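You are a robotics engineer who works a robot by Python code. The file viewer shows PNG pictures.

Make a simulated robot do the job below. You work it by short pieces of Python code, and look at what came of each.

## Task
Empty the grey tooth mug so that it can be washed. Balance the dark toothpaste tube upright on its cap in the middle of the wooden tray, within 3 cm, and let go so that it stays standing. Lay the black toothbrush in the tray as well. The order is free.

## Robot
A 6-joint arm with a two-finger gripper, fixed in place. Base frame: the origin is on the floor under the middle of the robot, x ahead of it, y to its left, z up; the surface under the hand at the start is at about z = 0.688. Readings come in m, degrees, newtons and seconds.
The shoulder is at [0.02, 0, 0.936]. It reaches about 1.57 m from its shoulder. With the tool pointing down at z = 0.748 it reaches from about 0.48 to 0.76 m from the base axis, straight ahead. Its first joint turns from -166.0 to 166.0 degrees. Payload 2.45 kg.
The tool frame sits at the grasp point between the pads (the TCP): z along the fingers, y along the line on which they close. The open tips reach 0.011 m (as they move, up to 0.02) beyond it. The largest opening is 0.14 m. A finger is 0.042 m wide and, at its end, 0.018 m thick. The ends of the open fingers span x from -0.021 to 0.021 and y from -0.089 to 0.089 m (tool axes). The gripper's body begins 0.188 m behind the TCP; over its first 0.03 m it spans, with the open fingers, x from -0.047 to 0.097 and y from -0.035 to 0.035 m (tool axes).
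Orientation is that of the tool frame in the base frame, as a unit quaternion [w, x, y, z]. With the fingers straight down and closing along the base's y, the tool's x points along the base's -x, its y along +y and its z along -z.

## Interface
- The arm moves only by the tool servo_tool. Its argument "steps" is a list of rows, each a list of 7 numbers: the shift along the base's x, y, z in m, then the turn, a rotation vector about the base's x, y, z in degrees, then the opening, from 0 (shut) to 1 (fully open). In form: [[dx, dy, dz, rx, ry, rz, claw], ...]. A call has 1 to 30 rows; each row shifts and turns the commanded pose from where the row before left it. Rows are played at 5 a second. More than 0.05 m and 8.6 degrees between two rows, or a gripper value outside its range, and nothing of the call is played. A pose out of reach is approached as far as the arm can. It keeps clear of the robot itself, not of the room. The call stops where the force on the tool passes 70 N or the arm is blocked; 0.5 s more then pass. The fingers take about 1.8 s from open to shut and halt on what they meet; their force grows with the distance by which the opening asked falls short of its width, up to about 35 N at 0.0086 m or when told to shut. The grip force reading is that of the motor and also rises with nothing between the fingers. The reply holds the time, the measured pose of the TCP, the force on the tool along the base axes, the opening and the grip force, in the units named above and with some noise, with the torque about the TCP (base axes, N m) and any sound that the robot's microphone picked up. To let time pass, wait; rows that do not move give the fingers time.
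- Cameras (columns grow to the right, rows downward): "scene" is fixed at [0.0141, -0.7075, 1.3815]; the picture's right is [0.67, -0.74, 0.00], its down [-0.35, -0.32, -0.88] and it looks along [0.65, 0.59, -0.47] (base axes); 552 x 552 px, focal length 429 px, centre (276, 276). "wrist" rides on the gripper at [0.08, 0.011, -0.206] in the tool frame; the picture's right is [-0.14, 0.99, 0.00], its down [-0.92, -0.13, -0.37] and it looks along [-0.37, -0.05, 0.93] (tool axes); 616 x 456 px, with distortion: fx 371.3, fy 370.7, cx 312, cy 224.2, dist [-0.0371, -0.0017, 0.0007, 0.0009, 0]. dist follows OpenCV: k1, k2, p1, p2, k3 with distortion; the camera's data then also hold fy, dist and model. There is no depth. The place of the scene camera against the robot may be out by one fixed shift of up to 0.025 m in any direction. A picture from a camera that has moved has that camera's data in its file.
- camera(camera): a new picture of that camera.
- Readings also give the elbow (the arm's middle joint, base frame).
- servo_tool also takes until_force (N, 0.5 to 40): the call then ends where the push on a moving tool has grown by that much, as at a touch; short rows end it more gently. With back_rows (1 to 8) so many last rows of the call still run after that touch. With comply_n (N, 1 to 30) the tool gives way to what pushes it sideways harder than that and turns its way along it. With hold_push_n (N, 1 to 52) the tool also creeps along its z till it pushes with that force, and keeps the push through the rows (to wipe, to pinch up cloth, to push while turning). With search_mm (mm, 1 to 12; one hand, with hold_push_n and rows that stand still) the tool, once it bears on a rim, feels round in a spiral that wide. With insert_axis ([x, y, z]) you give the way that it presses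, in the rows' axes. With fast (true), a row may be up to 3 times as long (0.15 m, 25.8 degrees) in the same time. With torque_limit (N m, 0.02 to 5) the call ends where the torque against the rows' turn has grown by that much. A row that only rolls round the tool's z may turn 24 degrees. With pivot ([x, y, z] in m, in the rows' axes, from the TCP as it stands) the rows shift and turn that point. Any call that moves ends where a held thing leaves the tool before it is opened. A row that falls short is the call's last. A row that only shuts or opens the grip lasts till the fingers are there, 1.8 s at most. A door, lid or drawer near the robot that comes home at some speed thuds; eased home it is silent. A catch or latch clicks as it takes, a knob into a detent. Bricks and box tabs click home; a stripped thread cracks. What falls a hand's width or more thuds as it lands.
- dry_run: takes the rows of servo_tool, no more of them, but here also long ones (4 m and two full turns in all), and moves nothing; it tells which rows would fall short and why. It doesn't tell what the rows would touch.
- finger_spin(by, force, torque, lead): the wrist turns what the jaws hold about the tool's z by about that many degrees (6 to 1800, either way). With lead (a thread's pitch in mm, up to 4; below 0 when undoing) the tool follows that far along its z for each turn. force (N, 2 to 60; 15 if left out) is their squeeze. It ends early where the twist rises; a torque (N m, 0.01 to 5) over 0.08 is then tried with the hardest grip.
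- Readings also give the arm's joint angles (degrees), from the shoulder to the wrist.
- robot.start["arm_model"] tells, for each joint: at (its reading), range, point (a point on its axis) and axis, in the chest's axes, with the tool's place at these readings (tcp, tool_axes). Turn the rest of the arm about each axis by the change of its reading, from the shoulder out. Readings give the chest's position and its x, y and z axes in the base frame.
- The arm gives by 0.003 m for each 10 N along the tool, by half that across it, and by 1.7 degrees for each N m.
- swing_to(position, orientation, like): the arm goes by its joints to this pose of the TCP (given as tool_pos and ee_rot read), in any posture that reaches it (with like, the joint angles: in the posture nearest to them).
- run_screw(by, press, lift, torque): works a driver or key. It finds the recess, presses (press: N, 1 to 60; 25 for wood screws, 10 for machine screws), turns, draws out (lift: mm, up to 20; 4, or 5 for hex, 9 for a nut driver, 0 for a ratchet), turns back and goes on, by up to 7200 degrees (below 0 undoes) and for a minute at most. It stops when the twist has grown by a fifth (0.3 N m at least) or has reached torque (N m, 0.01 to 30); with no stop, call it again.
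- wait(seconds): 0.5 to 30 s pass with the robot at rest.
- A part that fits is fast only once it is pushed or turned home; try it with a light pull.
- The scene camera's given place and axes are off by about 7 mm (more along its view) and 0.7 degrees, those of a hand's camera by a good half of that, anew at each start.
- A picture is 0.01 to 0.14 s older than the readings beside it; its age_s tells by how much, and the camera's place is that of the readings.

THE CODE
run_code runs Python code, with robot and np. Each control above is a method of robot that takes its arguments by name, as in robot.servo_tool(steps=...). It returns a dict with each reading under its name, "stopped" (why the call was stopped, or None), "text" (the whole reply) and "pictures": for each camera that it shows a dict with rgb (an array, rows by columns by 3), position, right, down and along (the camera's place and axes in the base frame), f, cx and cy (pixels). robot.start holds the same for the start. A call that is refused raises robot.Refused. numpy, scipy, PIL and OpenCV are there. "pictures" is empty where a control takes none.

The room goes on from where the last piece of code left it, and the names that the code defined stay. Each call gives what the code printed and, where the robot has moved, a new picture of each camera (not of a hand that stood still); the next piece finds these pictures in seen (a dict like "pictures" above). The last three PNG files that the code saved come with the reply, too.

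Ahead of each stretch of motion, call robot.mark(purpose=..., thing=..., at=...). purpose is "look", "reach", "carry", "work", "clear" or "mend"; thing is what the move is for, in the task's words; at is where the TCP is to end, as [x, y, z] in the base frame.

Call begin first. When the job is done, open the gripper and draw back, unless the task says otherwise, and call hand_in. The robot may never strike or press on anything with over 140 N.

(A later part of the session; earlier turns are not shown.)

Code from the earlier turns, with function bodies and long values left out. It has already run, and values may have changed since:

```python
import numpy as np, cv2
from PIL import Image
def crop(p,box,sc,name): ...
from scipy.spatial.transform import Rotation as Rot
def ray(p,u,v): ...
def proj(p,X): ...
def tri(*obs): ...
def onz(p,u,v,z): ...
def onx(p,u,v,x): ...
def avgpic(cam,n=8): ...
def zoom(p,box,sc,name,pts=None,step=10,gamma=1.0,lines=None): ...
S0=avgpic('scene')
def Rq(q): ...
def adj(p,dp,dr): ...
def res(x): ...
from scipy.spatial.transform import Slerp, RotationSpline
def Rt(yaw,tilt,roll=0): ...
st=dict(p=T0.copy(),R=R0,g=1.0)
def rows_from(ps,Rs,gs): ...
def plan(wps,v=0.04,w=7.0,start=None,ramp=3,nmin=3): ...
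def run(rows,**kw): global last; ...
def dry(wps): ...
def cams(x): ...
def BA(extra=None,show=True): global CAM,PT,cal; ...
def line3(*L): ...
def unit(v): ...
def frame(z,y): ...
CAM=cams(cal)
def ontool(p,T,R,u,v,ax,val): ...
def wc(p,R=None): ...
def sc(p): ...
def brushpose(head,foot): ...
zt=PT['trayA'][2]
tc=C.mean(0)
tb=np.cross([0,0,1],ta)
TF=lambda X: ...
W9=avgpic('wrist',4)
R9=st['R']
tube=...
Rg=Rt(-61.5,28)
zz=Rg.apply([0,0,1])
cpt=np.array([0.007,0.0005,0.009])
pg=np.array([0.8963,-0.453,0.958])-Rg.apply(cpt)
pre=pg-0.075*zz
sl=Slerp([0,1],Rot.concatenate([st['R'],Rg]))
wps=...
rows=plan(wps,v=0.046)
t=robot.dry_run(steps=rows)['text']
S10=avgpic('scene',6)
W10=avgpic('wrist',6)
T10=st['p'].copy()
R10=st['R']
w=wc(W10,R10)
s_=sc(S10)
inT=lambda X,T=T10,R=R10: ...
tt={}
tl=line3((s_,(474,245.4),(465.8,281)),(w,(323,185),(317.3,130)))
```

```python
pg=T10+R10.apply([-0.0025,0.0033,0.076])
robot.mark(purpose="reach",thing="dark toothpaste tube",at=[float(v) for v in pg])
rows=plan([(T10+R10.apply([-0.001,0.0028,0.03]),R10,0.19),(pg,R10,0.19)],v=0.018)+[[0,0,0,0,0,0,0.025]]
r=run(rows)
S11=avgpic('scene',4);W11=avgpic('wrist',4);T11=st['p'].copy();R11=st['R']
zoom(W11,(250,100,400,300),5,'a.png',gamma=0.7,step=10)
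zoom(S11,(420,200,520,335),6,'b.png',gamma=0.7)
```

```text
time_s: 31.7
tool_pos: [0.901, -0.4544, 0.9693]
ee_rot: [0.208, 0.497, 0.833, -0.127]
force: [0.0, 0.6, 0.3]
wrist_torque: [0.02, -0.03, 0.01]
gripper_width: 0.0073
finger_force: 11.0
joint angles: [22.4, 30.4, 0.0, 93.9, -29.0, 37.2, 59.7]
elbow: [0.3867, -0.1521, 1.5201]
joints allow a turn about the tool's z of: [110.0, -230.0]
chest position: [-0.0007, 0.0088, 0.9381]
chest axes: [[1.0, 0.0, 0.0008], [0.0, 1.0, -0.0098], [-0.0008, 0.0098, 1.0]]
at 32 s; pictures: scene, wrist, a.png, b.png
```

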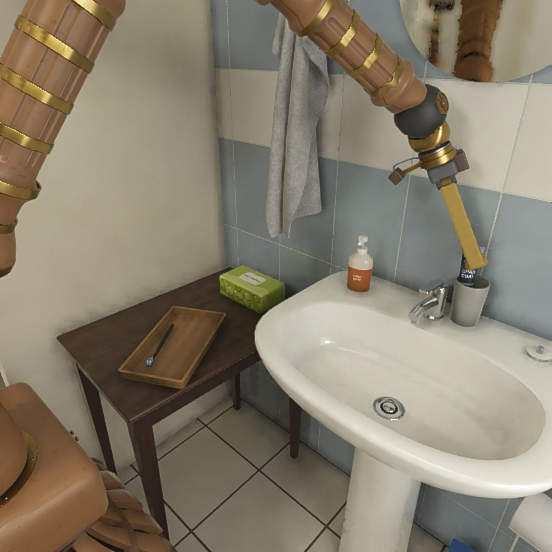

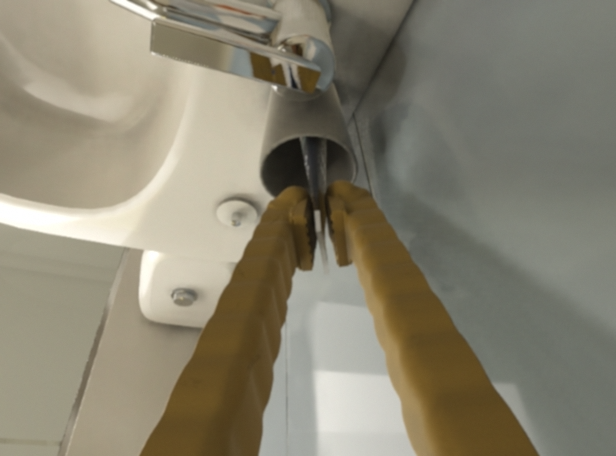

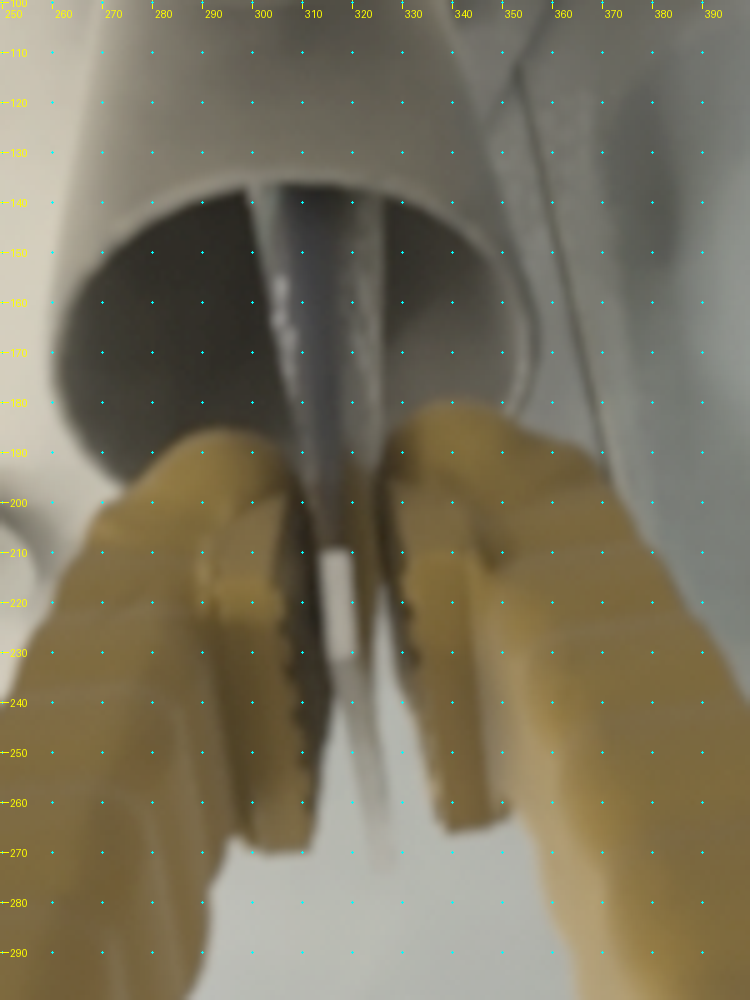

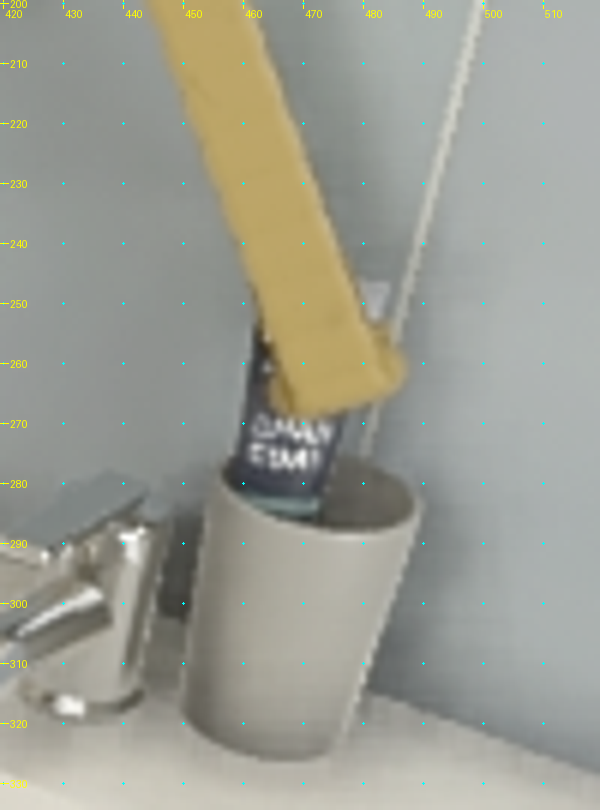

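```python
robot.mark(purpose="carry",thing="dark toothpaste tube",at=[0.518,0.108,0.81])
r=run(plan([(T11+[-0.002,-0.002,0.135],R11,0.025)],v=0.024))
S12=avgpic('scene',6);W12=avgpic('wrist',6);T12=st['p'].copy();R12=st['R']
zoom(W12,(250,40,400,290),4,'a.png',gamma=0.7,step=10)
zoom(S12,(440,165,530,300),7,'b.png',gamma=0.7)
```

```text
time_s: 33.8
tool_pos: [0.8981, -0.4557, 1.1052]
ee_rot: [0.208, 0.497, 0.833, -0.126]
force: [0.6, 0.2, 0.2]
wrist_torque: [0.03, 0.01, 0.02]
gripper_width: 0.0073
finger_force: 11.3
joint angles: [22.6, 25.9, 0.0, 86.2, -23.0, 48.1, 51.5]
elbow: [0.3441, -0.134, 1.5434]
joints allow a turn about the tool's z of: [120.0, -220.0]
chest position: [-0.0008, 0.0088, 0.9381]
chest axes: [[1.0, 0.0, 0.0008], [0.0, 1.0, -0.0098], [-0.0008, 0.0098, 1.0]]
at 34 s; pictures: scene, wrist, a.png, b.png
```

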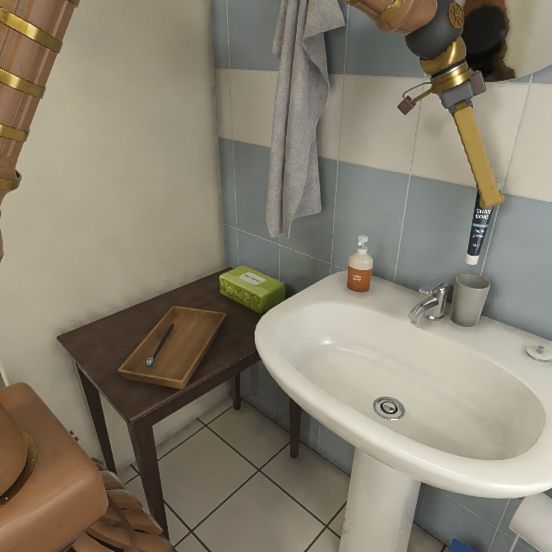

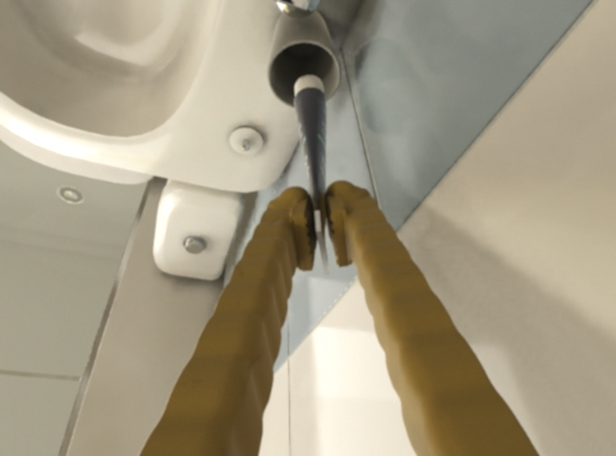

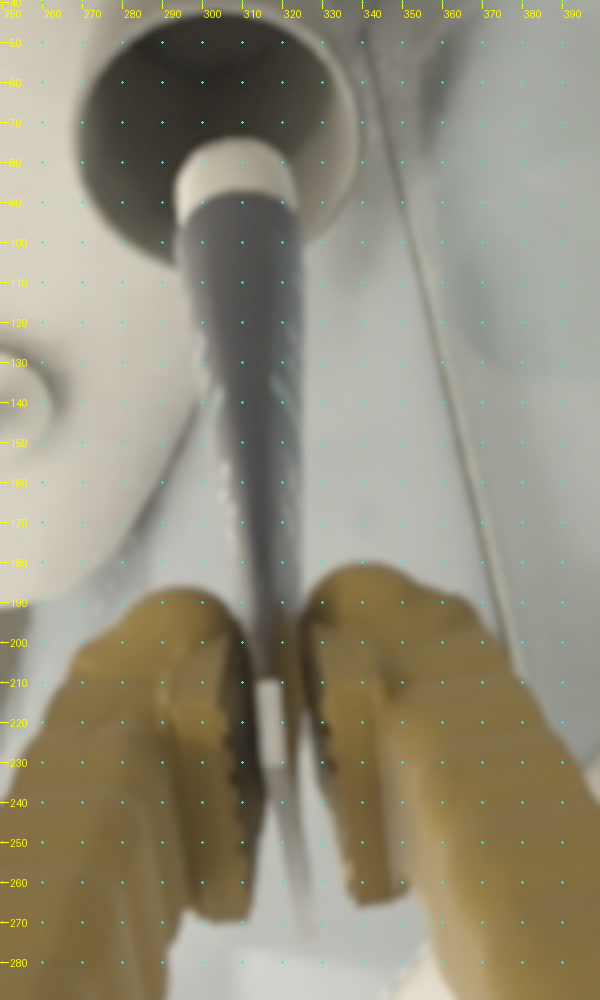

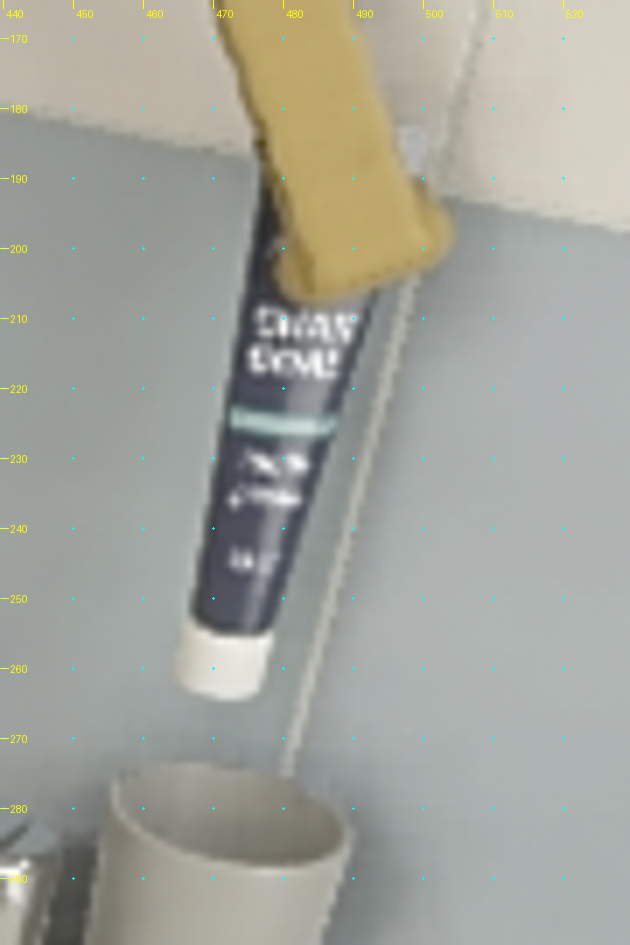

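```python
w=wc(W12,R12);s_=sc(S12)
cap,e=tri((s_,470.7,262.2),(w,307.8,86.5));print(cap,e)
TRr,e=tri((s_,500.8,182.7),(w,326,274));print(TRr,e)
tl=line3((s_,(483.9,208),(471.3,259)),(w,(316.7,185),(308,88)))
a,b=tl(1.12)[0],tl(0.96)[0];ax=unit(a-b);print(a,b,ax,np.degrees(np.arccos(ax[2])))
cap_t=inT(cap,T12,R12);ax_t=R12.inv().apply(ax);print(cap_t,ax_t,cap-T12)
w9=wc(W9,R9)
print('brush',TF(onz(w9,317.5,183,0.665)),TF(onz(w9,348,431,0.665)),'tray',[TF(onz(w9,u,v,zt)) for u,v in[(394.3,109.5),(126,116),(385.5,450)]])
goal=tc-0.004*tb;goal[2]=0.661
pp=goal-R12.apply(cap_t);print(pp)
wps=[((0.80,-0.425,1.115),R12,0.025),((0.60,-0.10,1.07),R12,0.025),(pp+[0.004,-0.02,0.12],R12,0.025),(pp+[0,0,0.03],R12,0.025,0.025)]
rows=plan(wps,v=0.04,ramp=4);print(len(rows));print(robot.dry_run(steps=rows)['text'])
for p_,R_ in zip(plan.last[0],plan.last[1]): print(p_+R_.apply(cap_t))
print('sink edge',[onz(CAM['W0'],u,v,0.81) for u,v in[(558,190),(545,140),(552,290)]])
```

```text
[ 0.9001 -0.453   0.9547] [0.0004, 0.0004]
[ 0.9083 -0.4715  1.1291] [0.0009, 0.0009]
[ 0.8995 -0.4545  1.12  ] [ 0.9001 -0.453   0.96  ] [-0.0033 -0.0096  0.9999] 0.5811619431667615
[0.0723 0.0035 0.132 ] [-0.4778 -0.0106 -0.8784] [ 0.002   0.0027 -0.1505]
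brush [-0.0998  0.0319  0.665 ] [0.0808 0.052  0.665 ] tray [array([-0.1419,  0.0755,  0.6825]), array([-0.1416, -0.0776,  0.6825]), array([0.0811, 0.0764, 0.6825])]
[0.5164 0.1057 0.8115]
26
every row is in reach
[ 0.9001 -0.453   0.9547]
[ 0.8901 -0.4511  0.956 ]
[ 0.8701 -0.4468  0.9586]
[ 0.8412 -0.4387  0.962 ]
[ 0.8076 -0.4253  0.9644]
[ 0.7807 -0.4077  0.9641]
[ 0.7559 -0.384   0.9627]
[ 0.7327 -0.3552  0.9603]
[ 0.7111 -0.3224  0.957 ]
[ 0.6909 -0.2868  0.9528]
[ 0.672  -0.2494  0.9478]
[ 0.6541 -0.2114  0.9421]
[ 0.6372 -0.1738  0.9357]
[ 0.6211 -0.1379  0.9288]
[ 0.6056 -0.1047  0.9213]
[ 0.5901 -0.0728  0.9113]
[ 0.5739 -0.0376  0.8945]
[ 0.5581 -0.0019  0.8727]
[0.5438 0.0316 0.8478]
[0.5323 0.06   0.8216]
[0.5247 0.0806 0.7961]
[0.5217 0.0913 0.7729]
[0.5202 0.0988 0.75  ]
[0.5191 0.1046 0.7266]
[0.5186 0.1074 0.7089]
[0.5184 0.1083 0.697 ]
[0.5184 0.1084 0.691 ]
sink edge [array([ 0.6333, -0.1104,  0.81  ]), array([ 0.5606, -0.1344,  0.81  ]), array([ 0.797, -0.103,  0.81 ])]
at 34 s; pictures: scene, wrist
```

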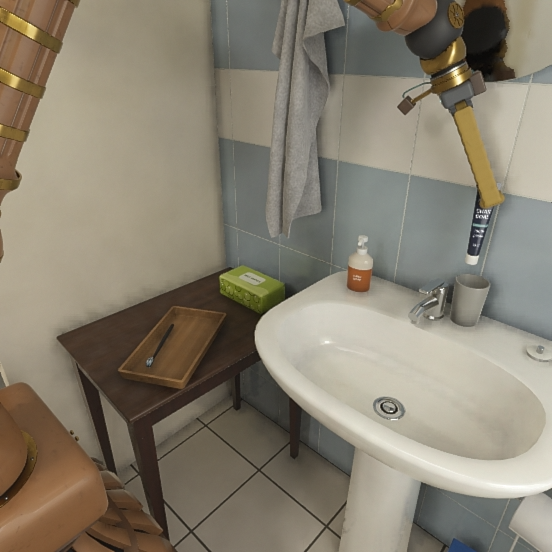

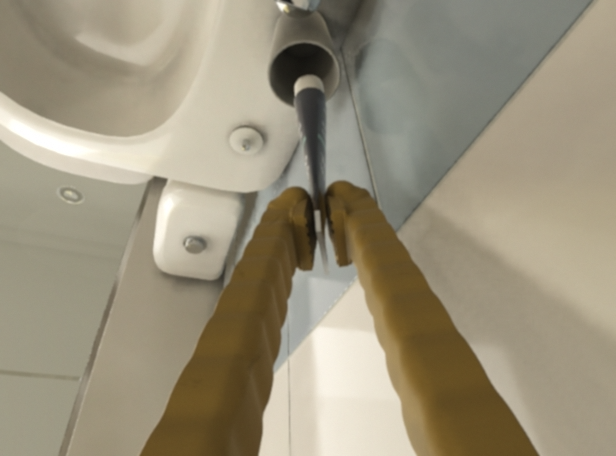

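```python
robot.mark(purpose="carry",thing="dark toothpaste tube",at=[float(v) for v in pp])
r=run(rows)
S13=avgpic('scene',6);W13=avgpic('wrist',6);T13=st['p'].copy();R13=st['R']
zoom(W13,(250,40,400,290),4,'a.png',gamma=0.7,step=10)
zoom(S13,(135,255,205,360),9,'b.png',gamma=0.7)
```

```text
time_s: 40.1
tool_pos: [0.5178, 0.1059, 0.8408]
ee_rot: [0.208, 0.497, 0.833, -0.126]
force: [-0.9, -0.6, -0.3]
wrist_torque: [-0.03, 0.01, 0.01]
gripper_width: 0.0073
finger_force: 11.2
joint angles: [-27.9, 13.8, 0.0, 141.9, -52.0, 36.0, 135.5]
elbow: [0.212, 0.0993, 1.6063]
joints allow a turn about the tool's z of: [30.0, -310.0]
chest position: [-0.0008, 0.0089, 0.9381]
chest axes: [[1.0, 0.0001, 0.0008], [-0.0001, 1.0, -0.01], [-0.0008, 0.01, 1.0]]
at 40 s; pictures: scene, wrist, a.png, b.png
```

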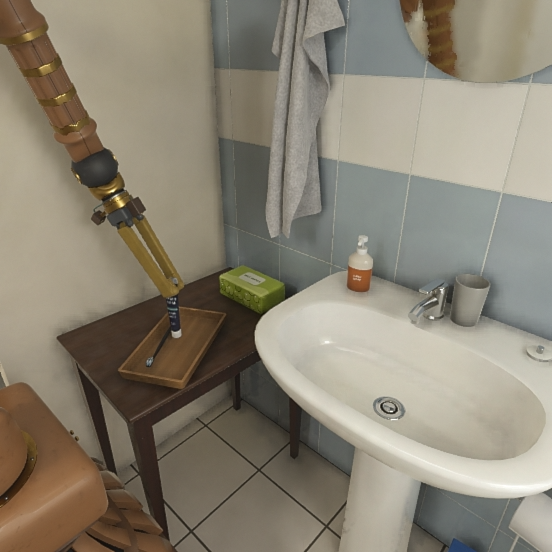

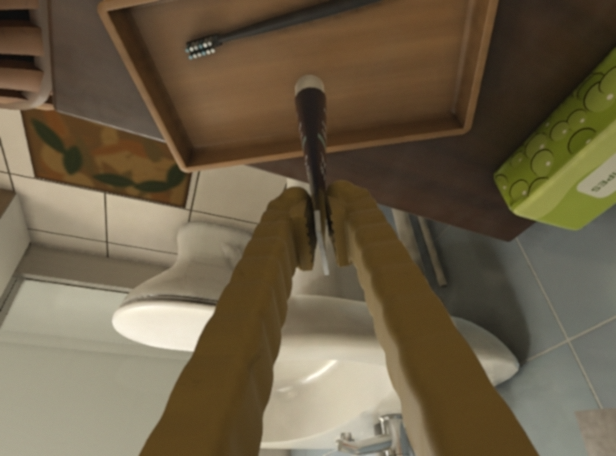

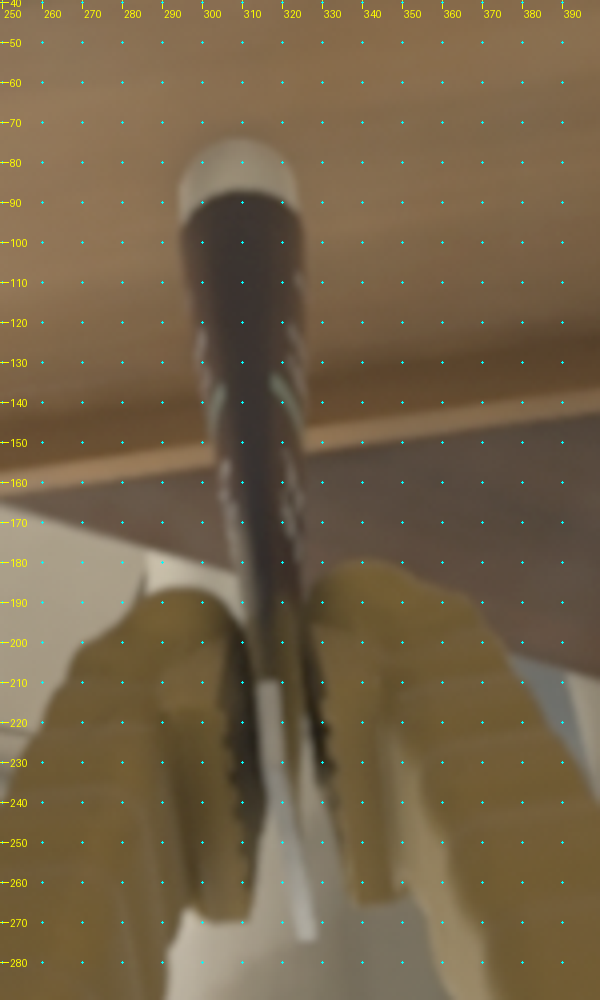

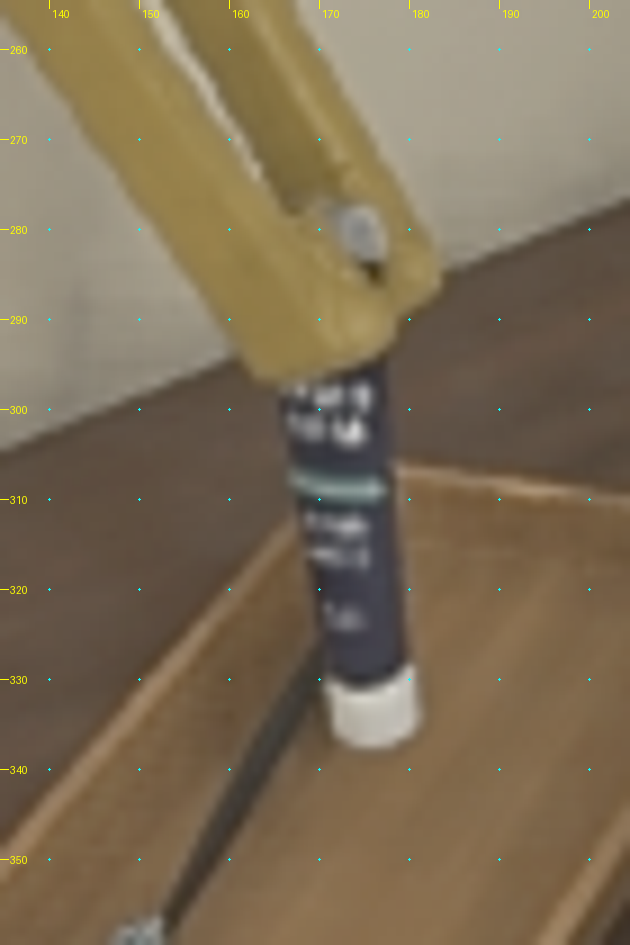

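```python
w=wc(W13,R13);s_=sc(S13)
cap,e=tri((s_,176.2,335),(w,308.7,86.7));print(TF(cap),e,TF(T13+R13.apply(cap_t)))
tl=line3((s_,(171.6,299),(175.9,333)),(w,(316.7,185),(309,88)))
a,b=tl(0.86)[0],tl(0.69)[0];ax=unit(a-b);print(ax,np.degrees(np.arccos(ax[2])))
print([TF(onz(w,u,v,zt)) for u,v in[(107,11),(187.5,167),(464,128)]])
```

```text
[-0.0005 -0.0012  0.6963] [0.0008, 0.0008] [ 0.0014 -0.0045  0.6903]
[-0.0019 -0.026   0.9997] 1.494634825029812
[array([-0.139 ,  0.0764,  0.6825]), array([-0.1367, -0.0774,  0.6825]), array([ 0.1461, -0.0776,  0.6825])]
at 40 s; pictures: none, as the robot has not moved
```

```python
rows=[[0,0.0005,-0.005,-0.2,0,0,0.025]]*4+[[0,0,-0.003,0,0,0,0.025],[0,0,-0.002,0,0,0,0.025]]+[[0,0,-0.0012,0,0,0,0.025]]*15
r=run(rows,until_force=2.5)
S14=avgpic('scene',6);W14=avgpic('wrist',6);T14=st['p'].copy();R14=st['R']
zoom(W14,(250,40,400,290),4,'a.png',gamma=0.7,step=10)
zoom(S14,(135,265,205,370),9,'b.png',gamma=0.7)
print(TF(T14+R14.apply(cap_t)))
```

```text
time_s: 43.8
tool_pos: [0.5172, 0.1077, 0.8057]
ee_rot: [0.211, 0.495, 0.832, -0.132]
force: [0.6, 0.3, 1.5]
wrist_torque: [0.01, 0.01, -0.01]
gripper_width: 0.0073
finger_force: 10.9
joint angles: [-28.7, 17.8, 0.0, 142.9, -57.8, 34.2, 143.1]
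elbow: [0.247, 0.1242, 1.588]
joints allow a turn about the tool's z of: [30.0, -310.0]
chest position: [-0.0008, 0.0089, 0.9381]
chest axes: [[1.0, 0.0001, 0.0008], [-0.0001, 1.0, -0.01], [-0.0008, 0.01, 0.9999]]
stopped in row 16: the force on the tool changed by as much as was asked; the commanded pose now lies on the row's line, as far along as the tool got
[ 0.0005 -0.0044  0.6551]
at 44 s; pictures: scene, wrist, a.png, b.png
```

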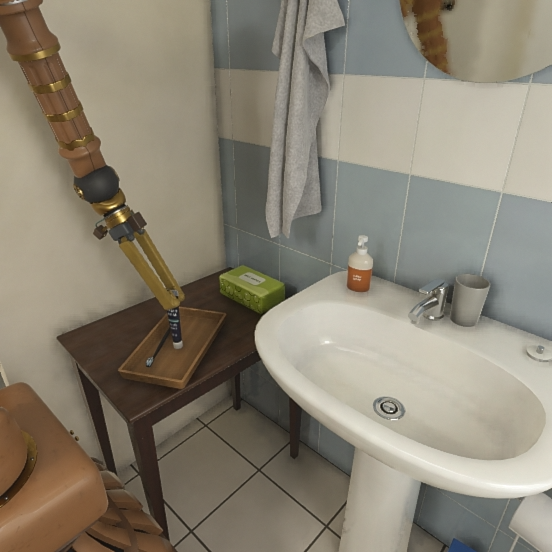

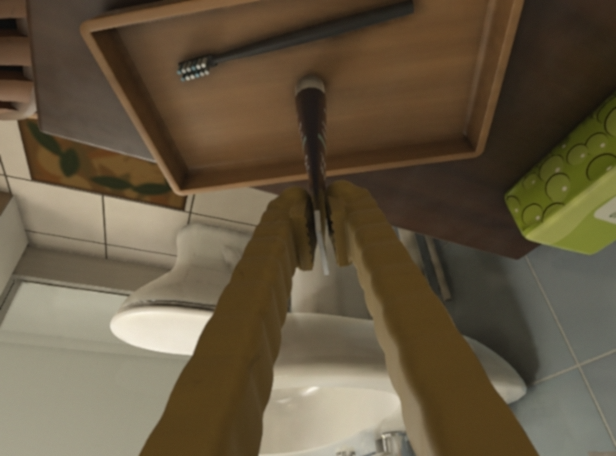

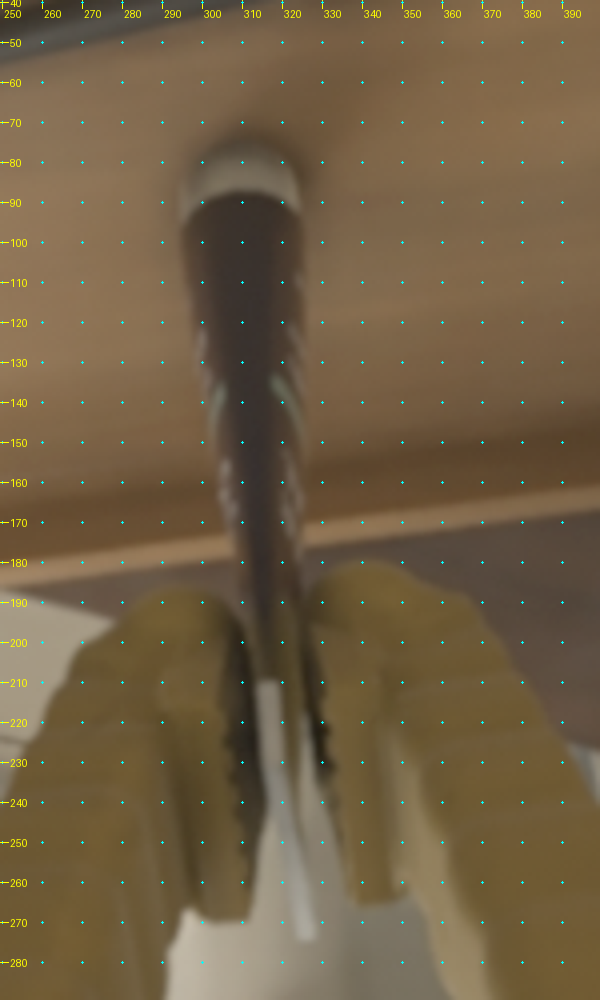

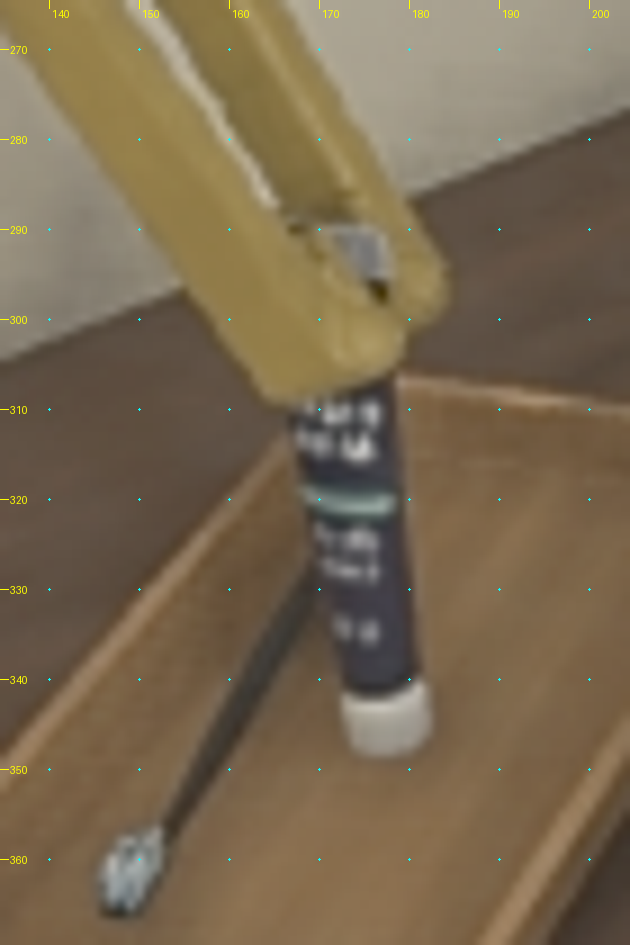

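```python
pe=T14+R14.apply([0,0,-0.075])+[0.02,0,0.07]
robot.mark(purpose="clear",thing="dark toothpaste tube",at=[float(v) for v in pe])
r=run([[0,0,0,0,0,0,0.095],[0,0,0,0,0,0,0.32]])
S15=avgpic('scene',6);W15=avgpic('wrist',6);T15=st['p'].copy();R15=st['R']
zoom(W15,(250,40,400,290),4,'a.png',gamma=0.7,step=10)
zoom(S15,(135,265,205,370),9,'b.png',gamma=0.7)
rows=plan([(T15+R15.apply([0,0,-0.04])+[0,0,0.03],R15,0.55),(pe,R15,1.0)],v=0.028);print(robot.dry_run(steps=rows)['text'])
```

```text
time_s: 45.2
tool_pos: [0.5177, 0.1074, 0.8055]
ee_rot: [0.212, 0.495, 0.832, -0.133]
force: [1.2, -0.6, 0.3]
mean force: [0.01, 0.04, 0.38]
wrist_torque: [-0.02, 0.04, -0.03]
gripper_width: 0.0453
finger_force: 0.1
joint angles: [-28.7, 17.8, 0.0, 142.9, -58.0, 34.3, 143.3]
elbow: [0.248, 0.1237, 1.5902]
joints allow a turn about the tool's z of: [30.0, -310.0]
chest position: [-0.0007, 0.0089, 0.9381]
chest axes: [[1.0, 0.0001, 0.0008], [-0.0001, 1.0, -0.01], [-0.0008, 0.01, 0.9999]]
every row is in reach
at 45 s; pictures: scene, wrist, a.png, b.png
```

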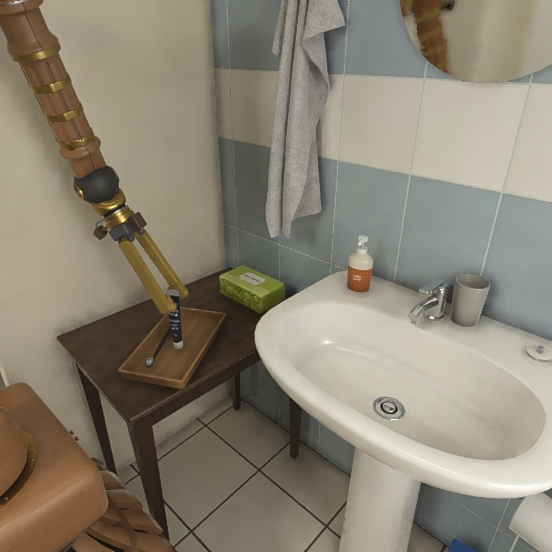

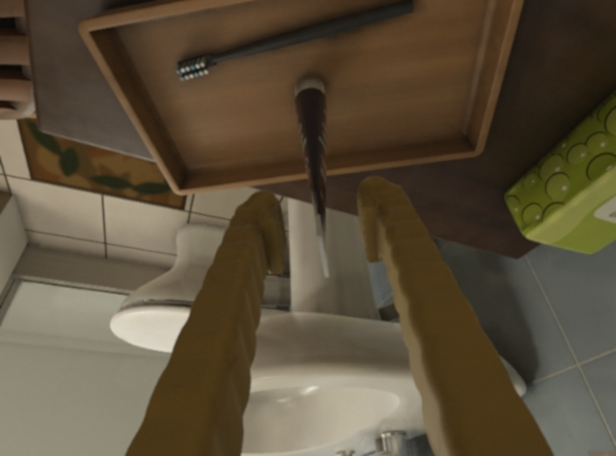

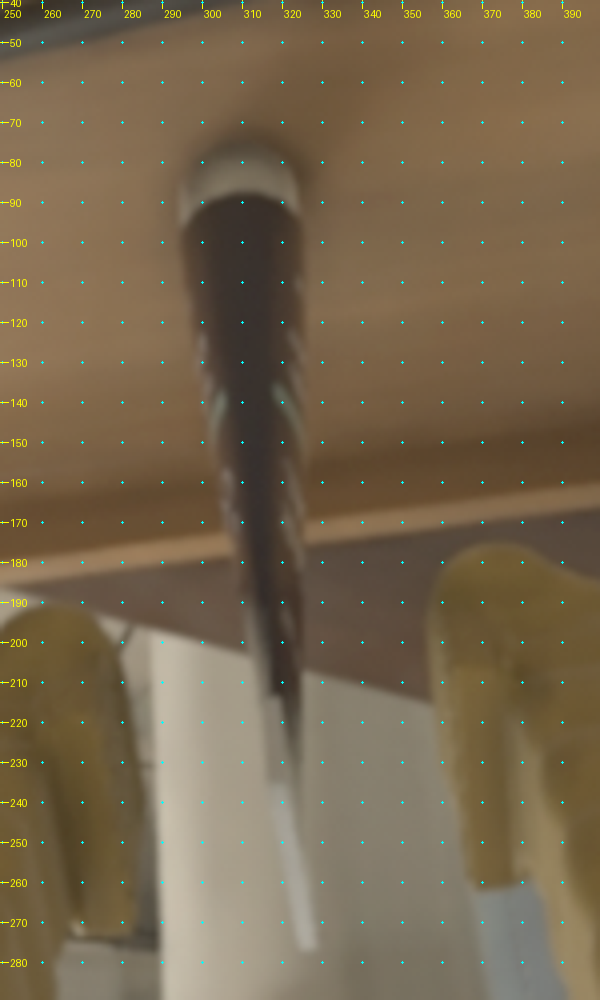

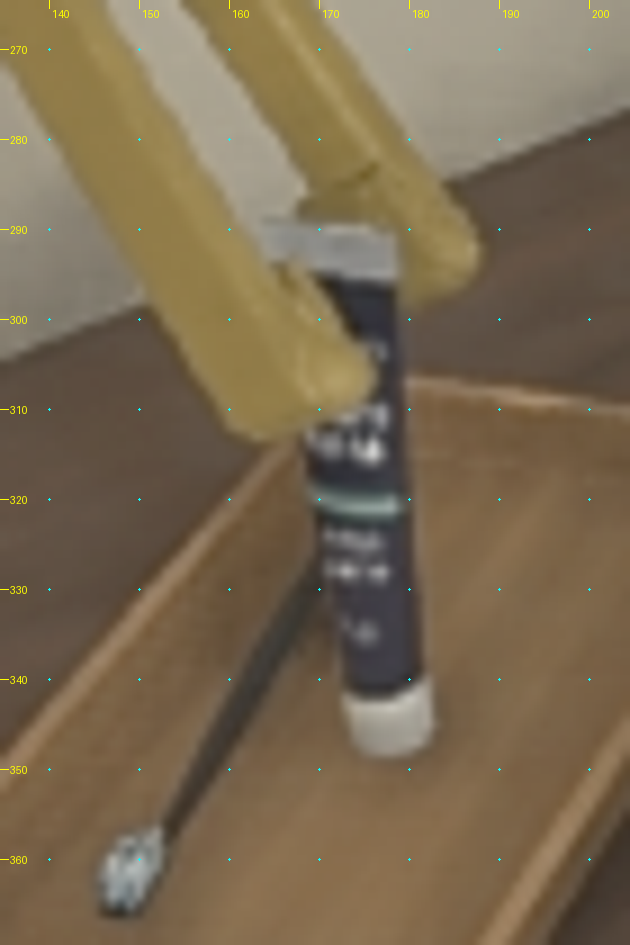

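```python
r=run(rows)
S16=avgpic('scene',6);W16=avgpic('wrist',6);T16=st['p'].copy();R16=st['R']
zoom(S16,(105,265,245,400),7,'a.png',gamma=0.7,pts=proj(sc(S16),[[tc[0],tc[1],0.66]]))
Image.fromarray(np.hstack([S0['rgb'][215:375,335:552],S16['rgb'][215:375,335:552]])).resize((217*6,480),Image.BICUBIC).save('b.png')
print('cap from tray middle',TF(tri((sc(S15),177.8,346),(wc(W15,R15),309,87))[0]))
```

```text
time_s: 47.3
tool_pos: [0.5198, 0.1393, 0.9422]
ee_rot: [0.214, 0.496, 0.831, -0.13]
force: [0.0, 0.7, -0.6]
wrist_torque: [-0.03, 0.03, -0.02]
gripper_width: 0.1399
finger_force: 0.1
joint angles: [-31.6, 6.5, 0.0, 135.5, -40.2, 47.5, 123.6]
elbow: [0.1305, 0.0659, 1.6264]
joints allow a turn about the tool's z of: [40.0, -290.0]
chest position: [-0.0008, 0.0089, 0.9381]
chest axes: [[1.0, 0.0001, 0.0008], [-0.0001, 1.0, -0.0099], [-0.0008, 0.0099, 1.0]]
cap from tray middle [-0.0002 -0.0009  0.66  ]
at 47 s; pictures: scene, wrist, a.png, b.png
```

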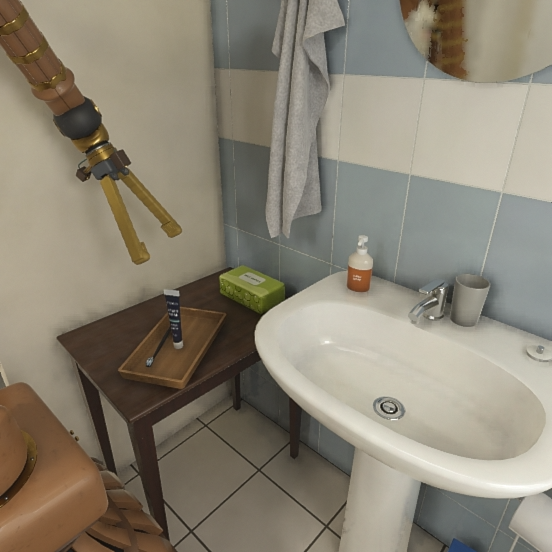

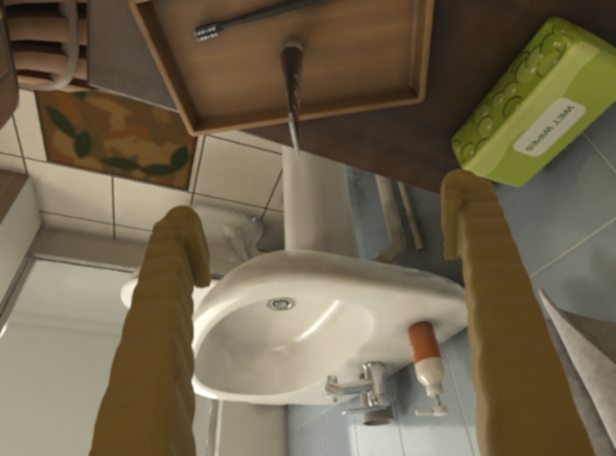

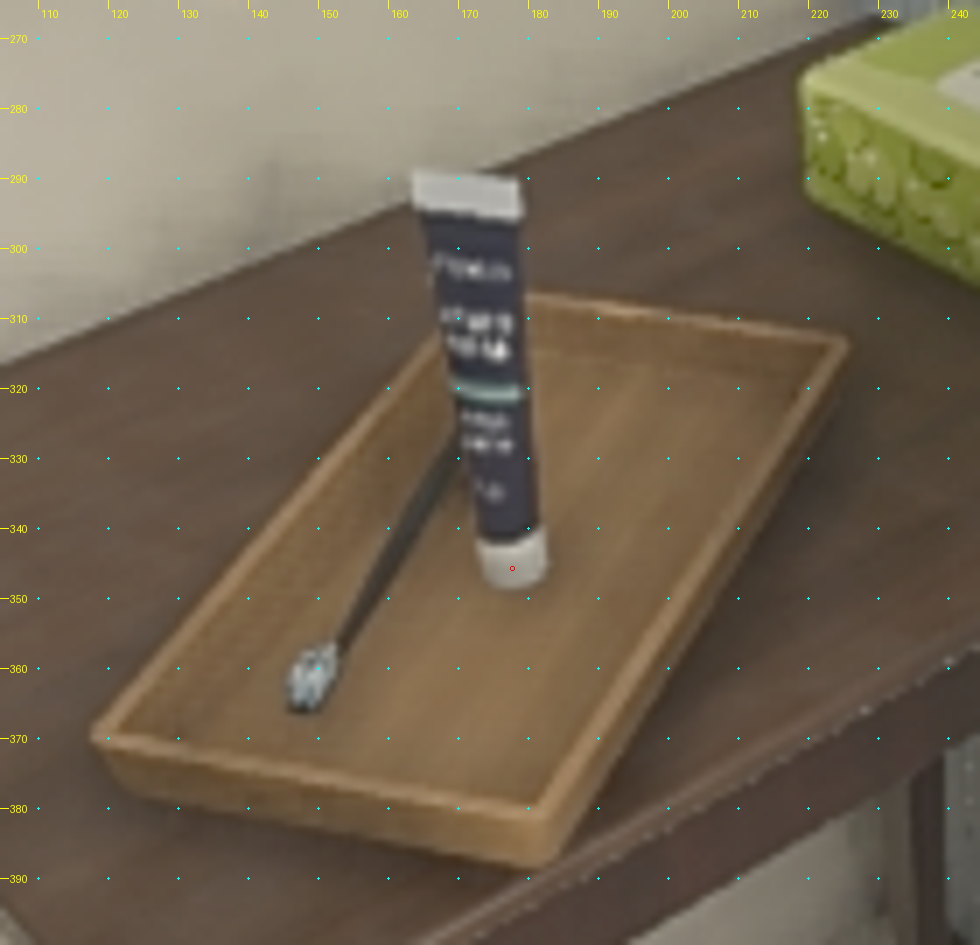

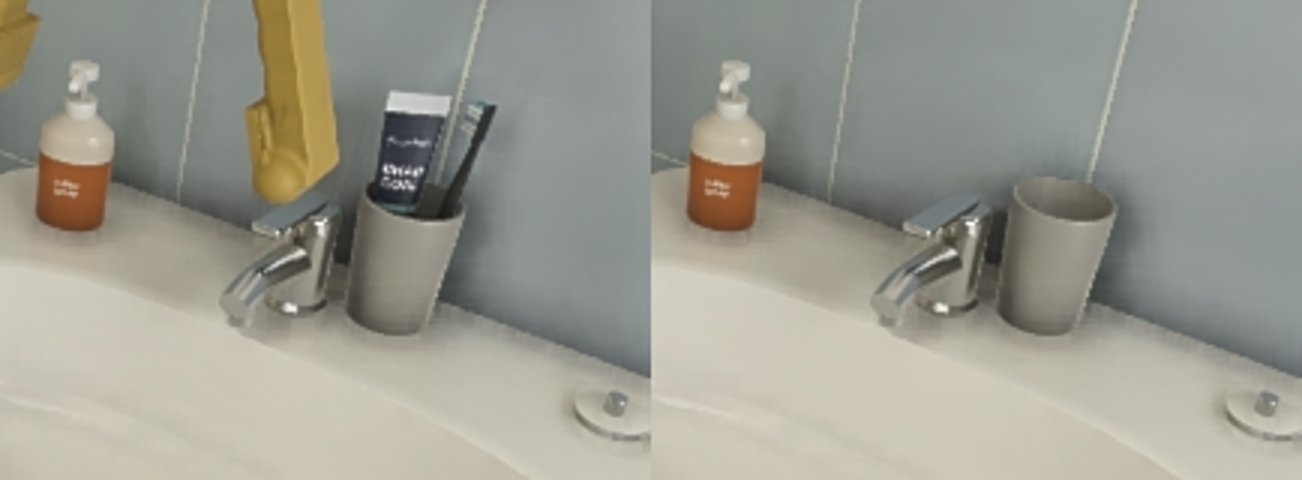

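Request:
hand_in()

```text
Handed in.
```

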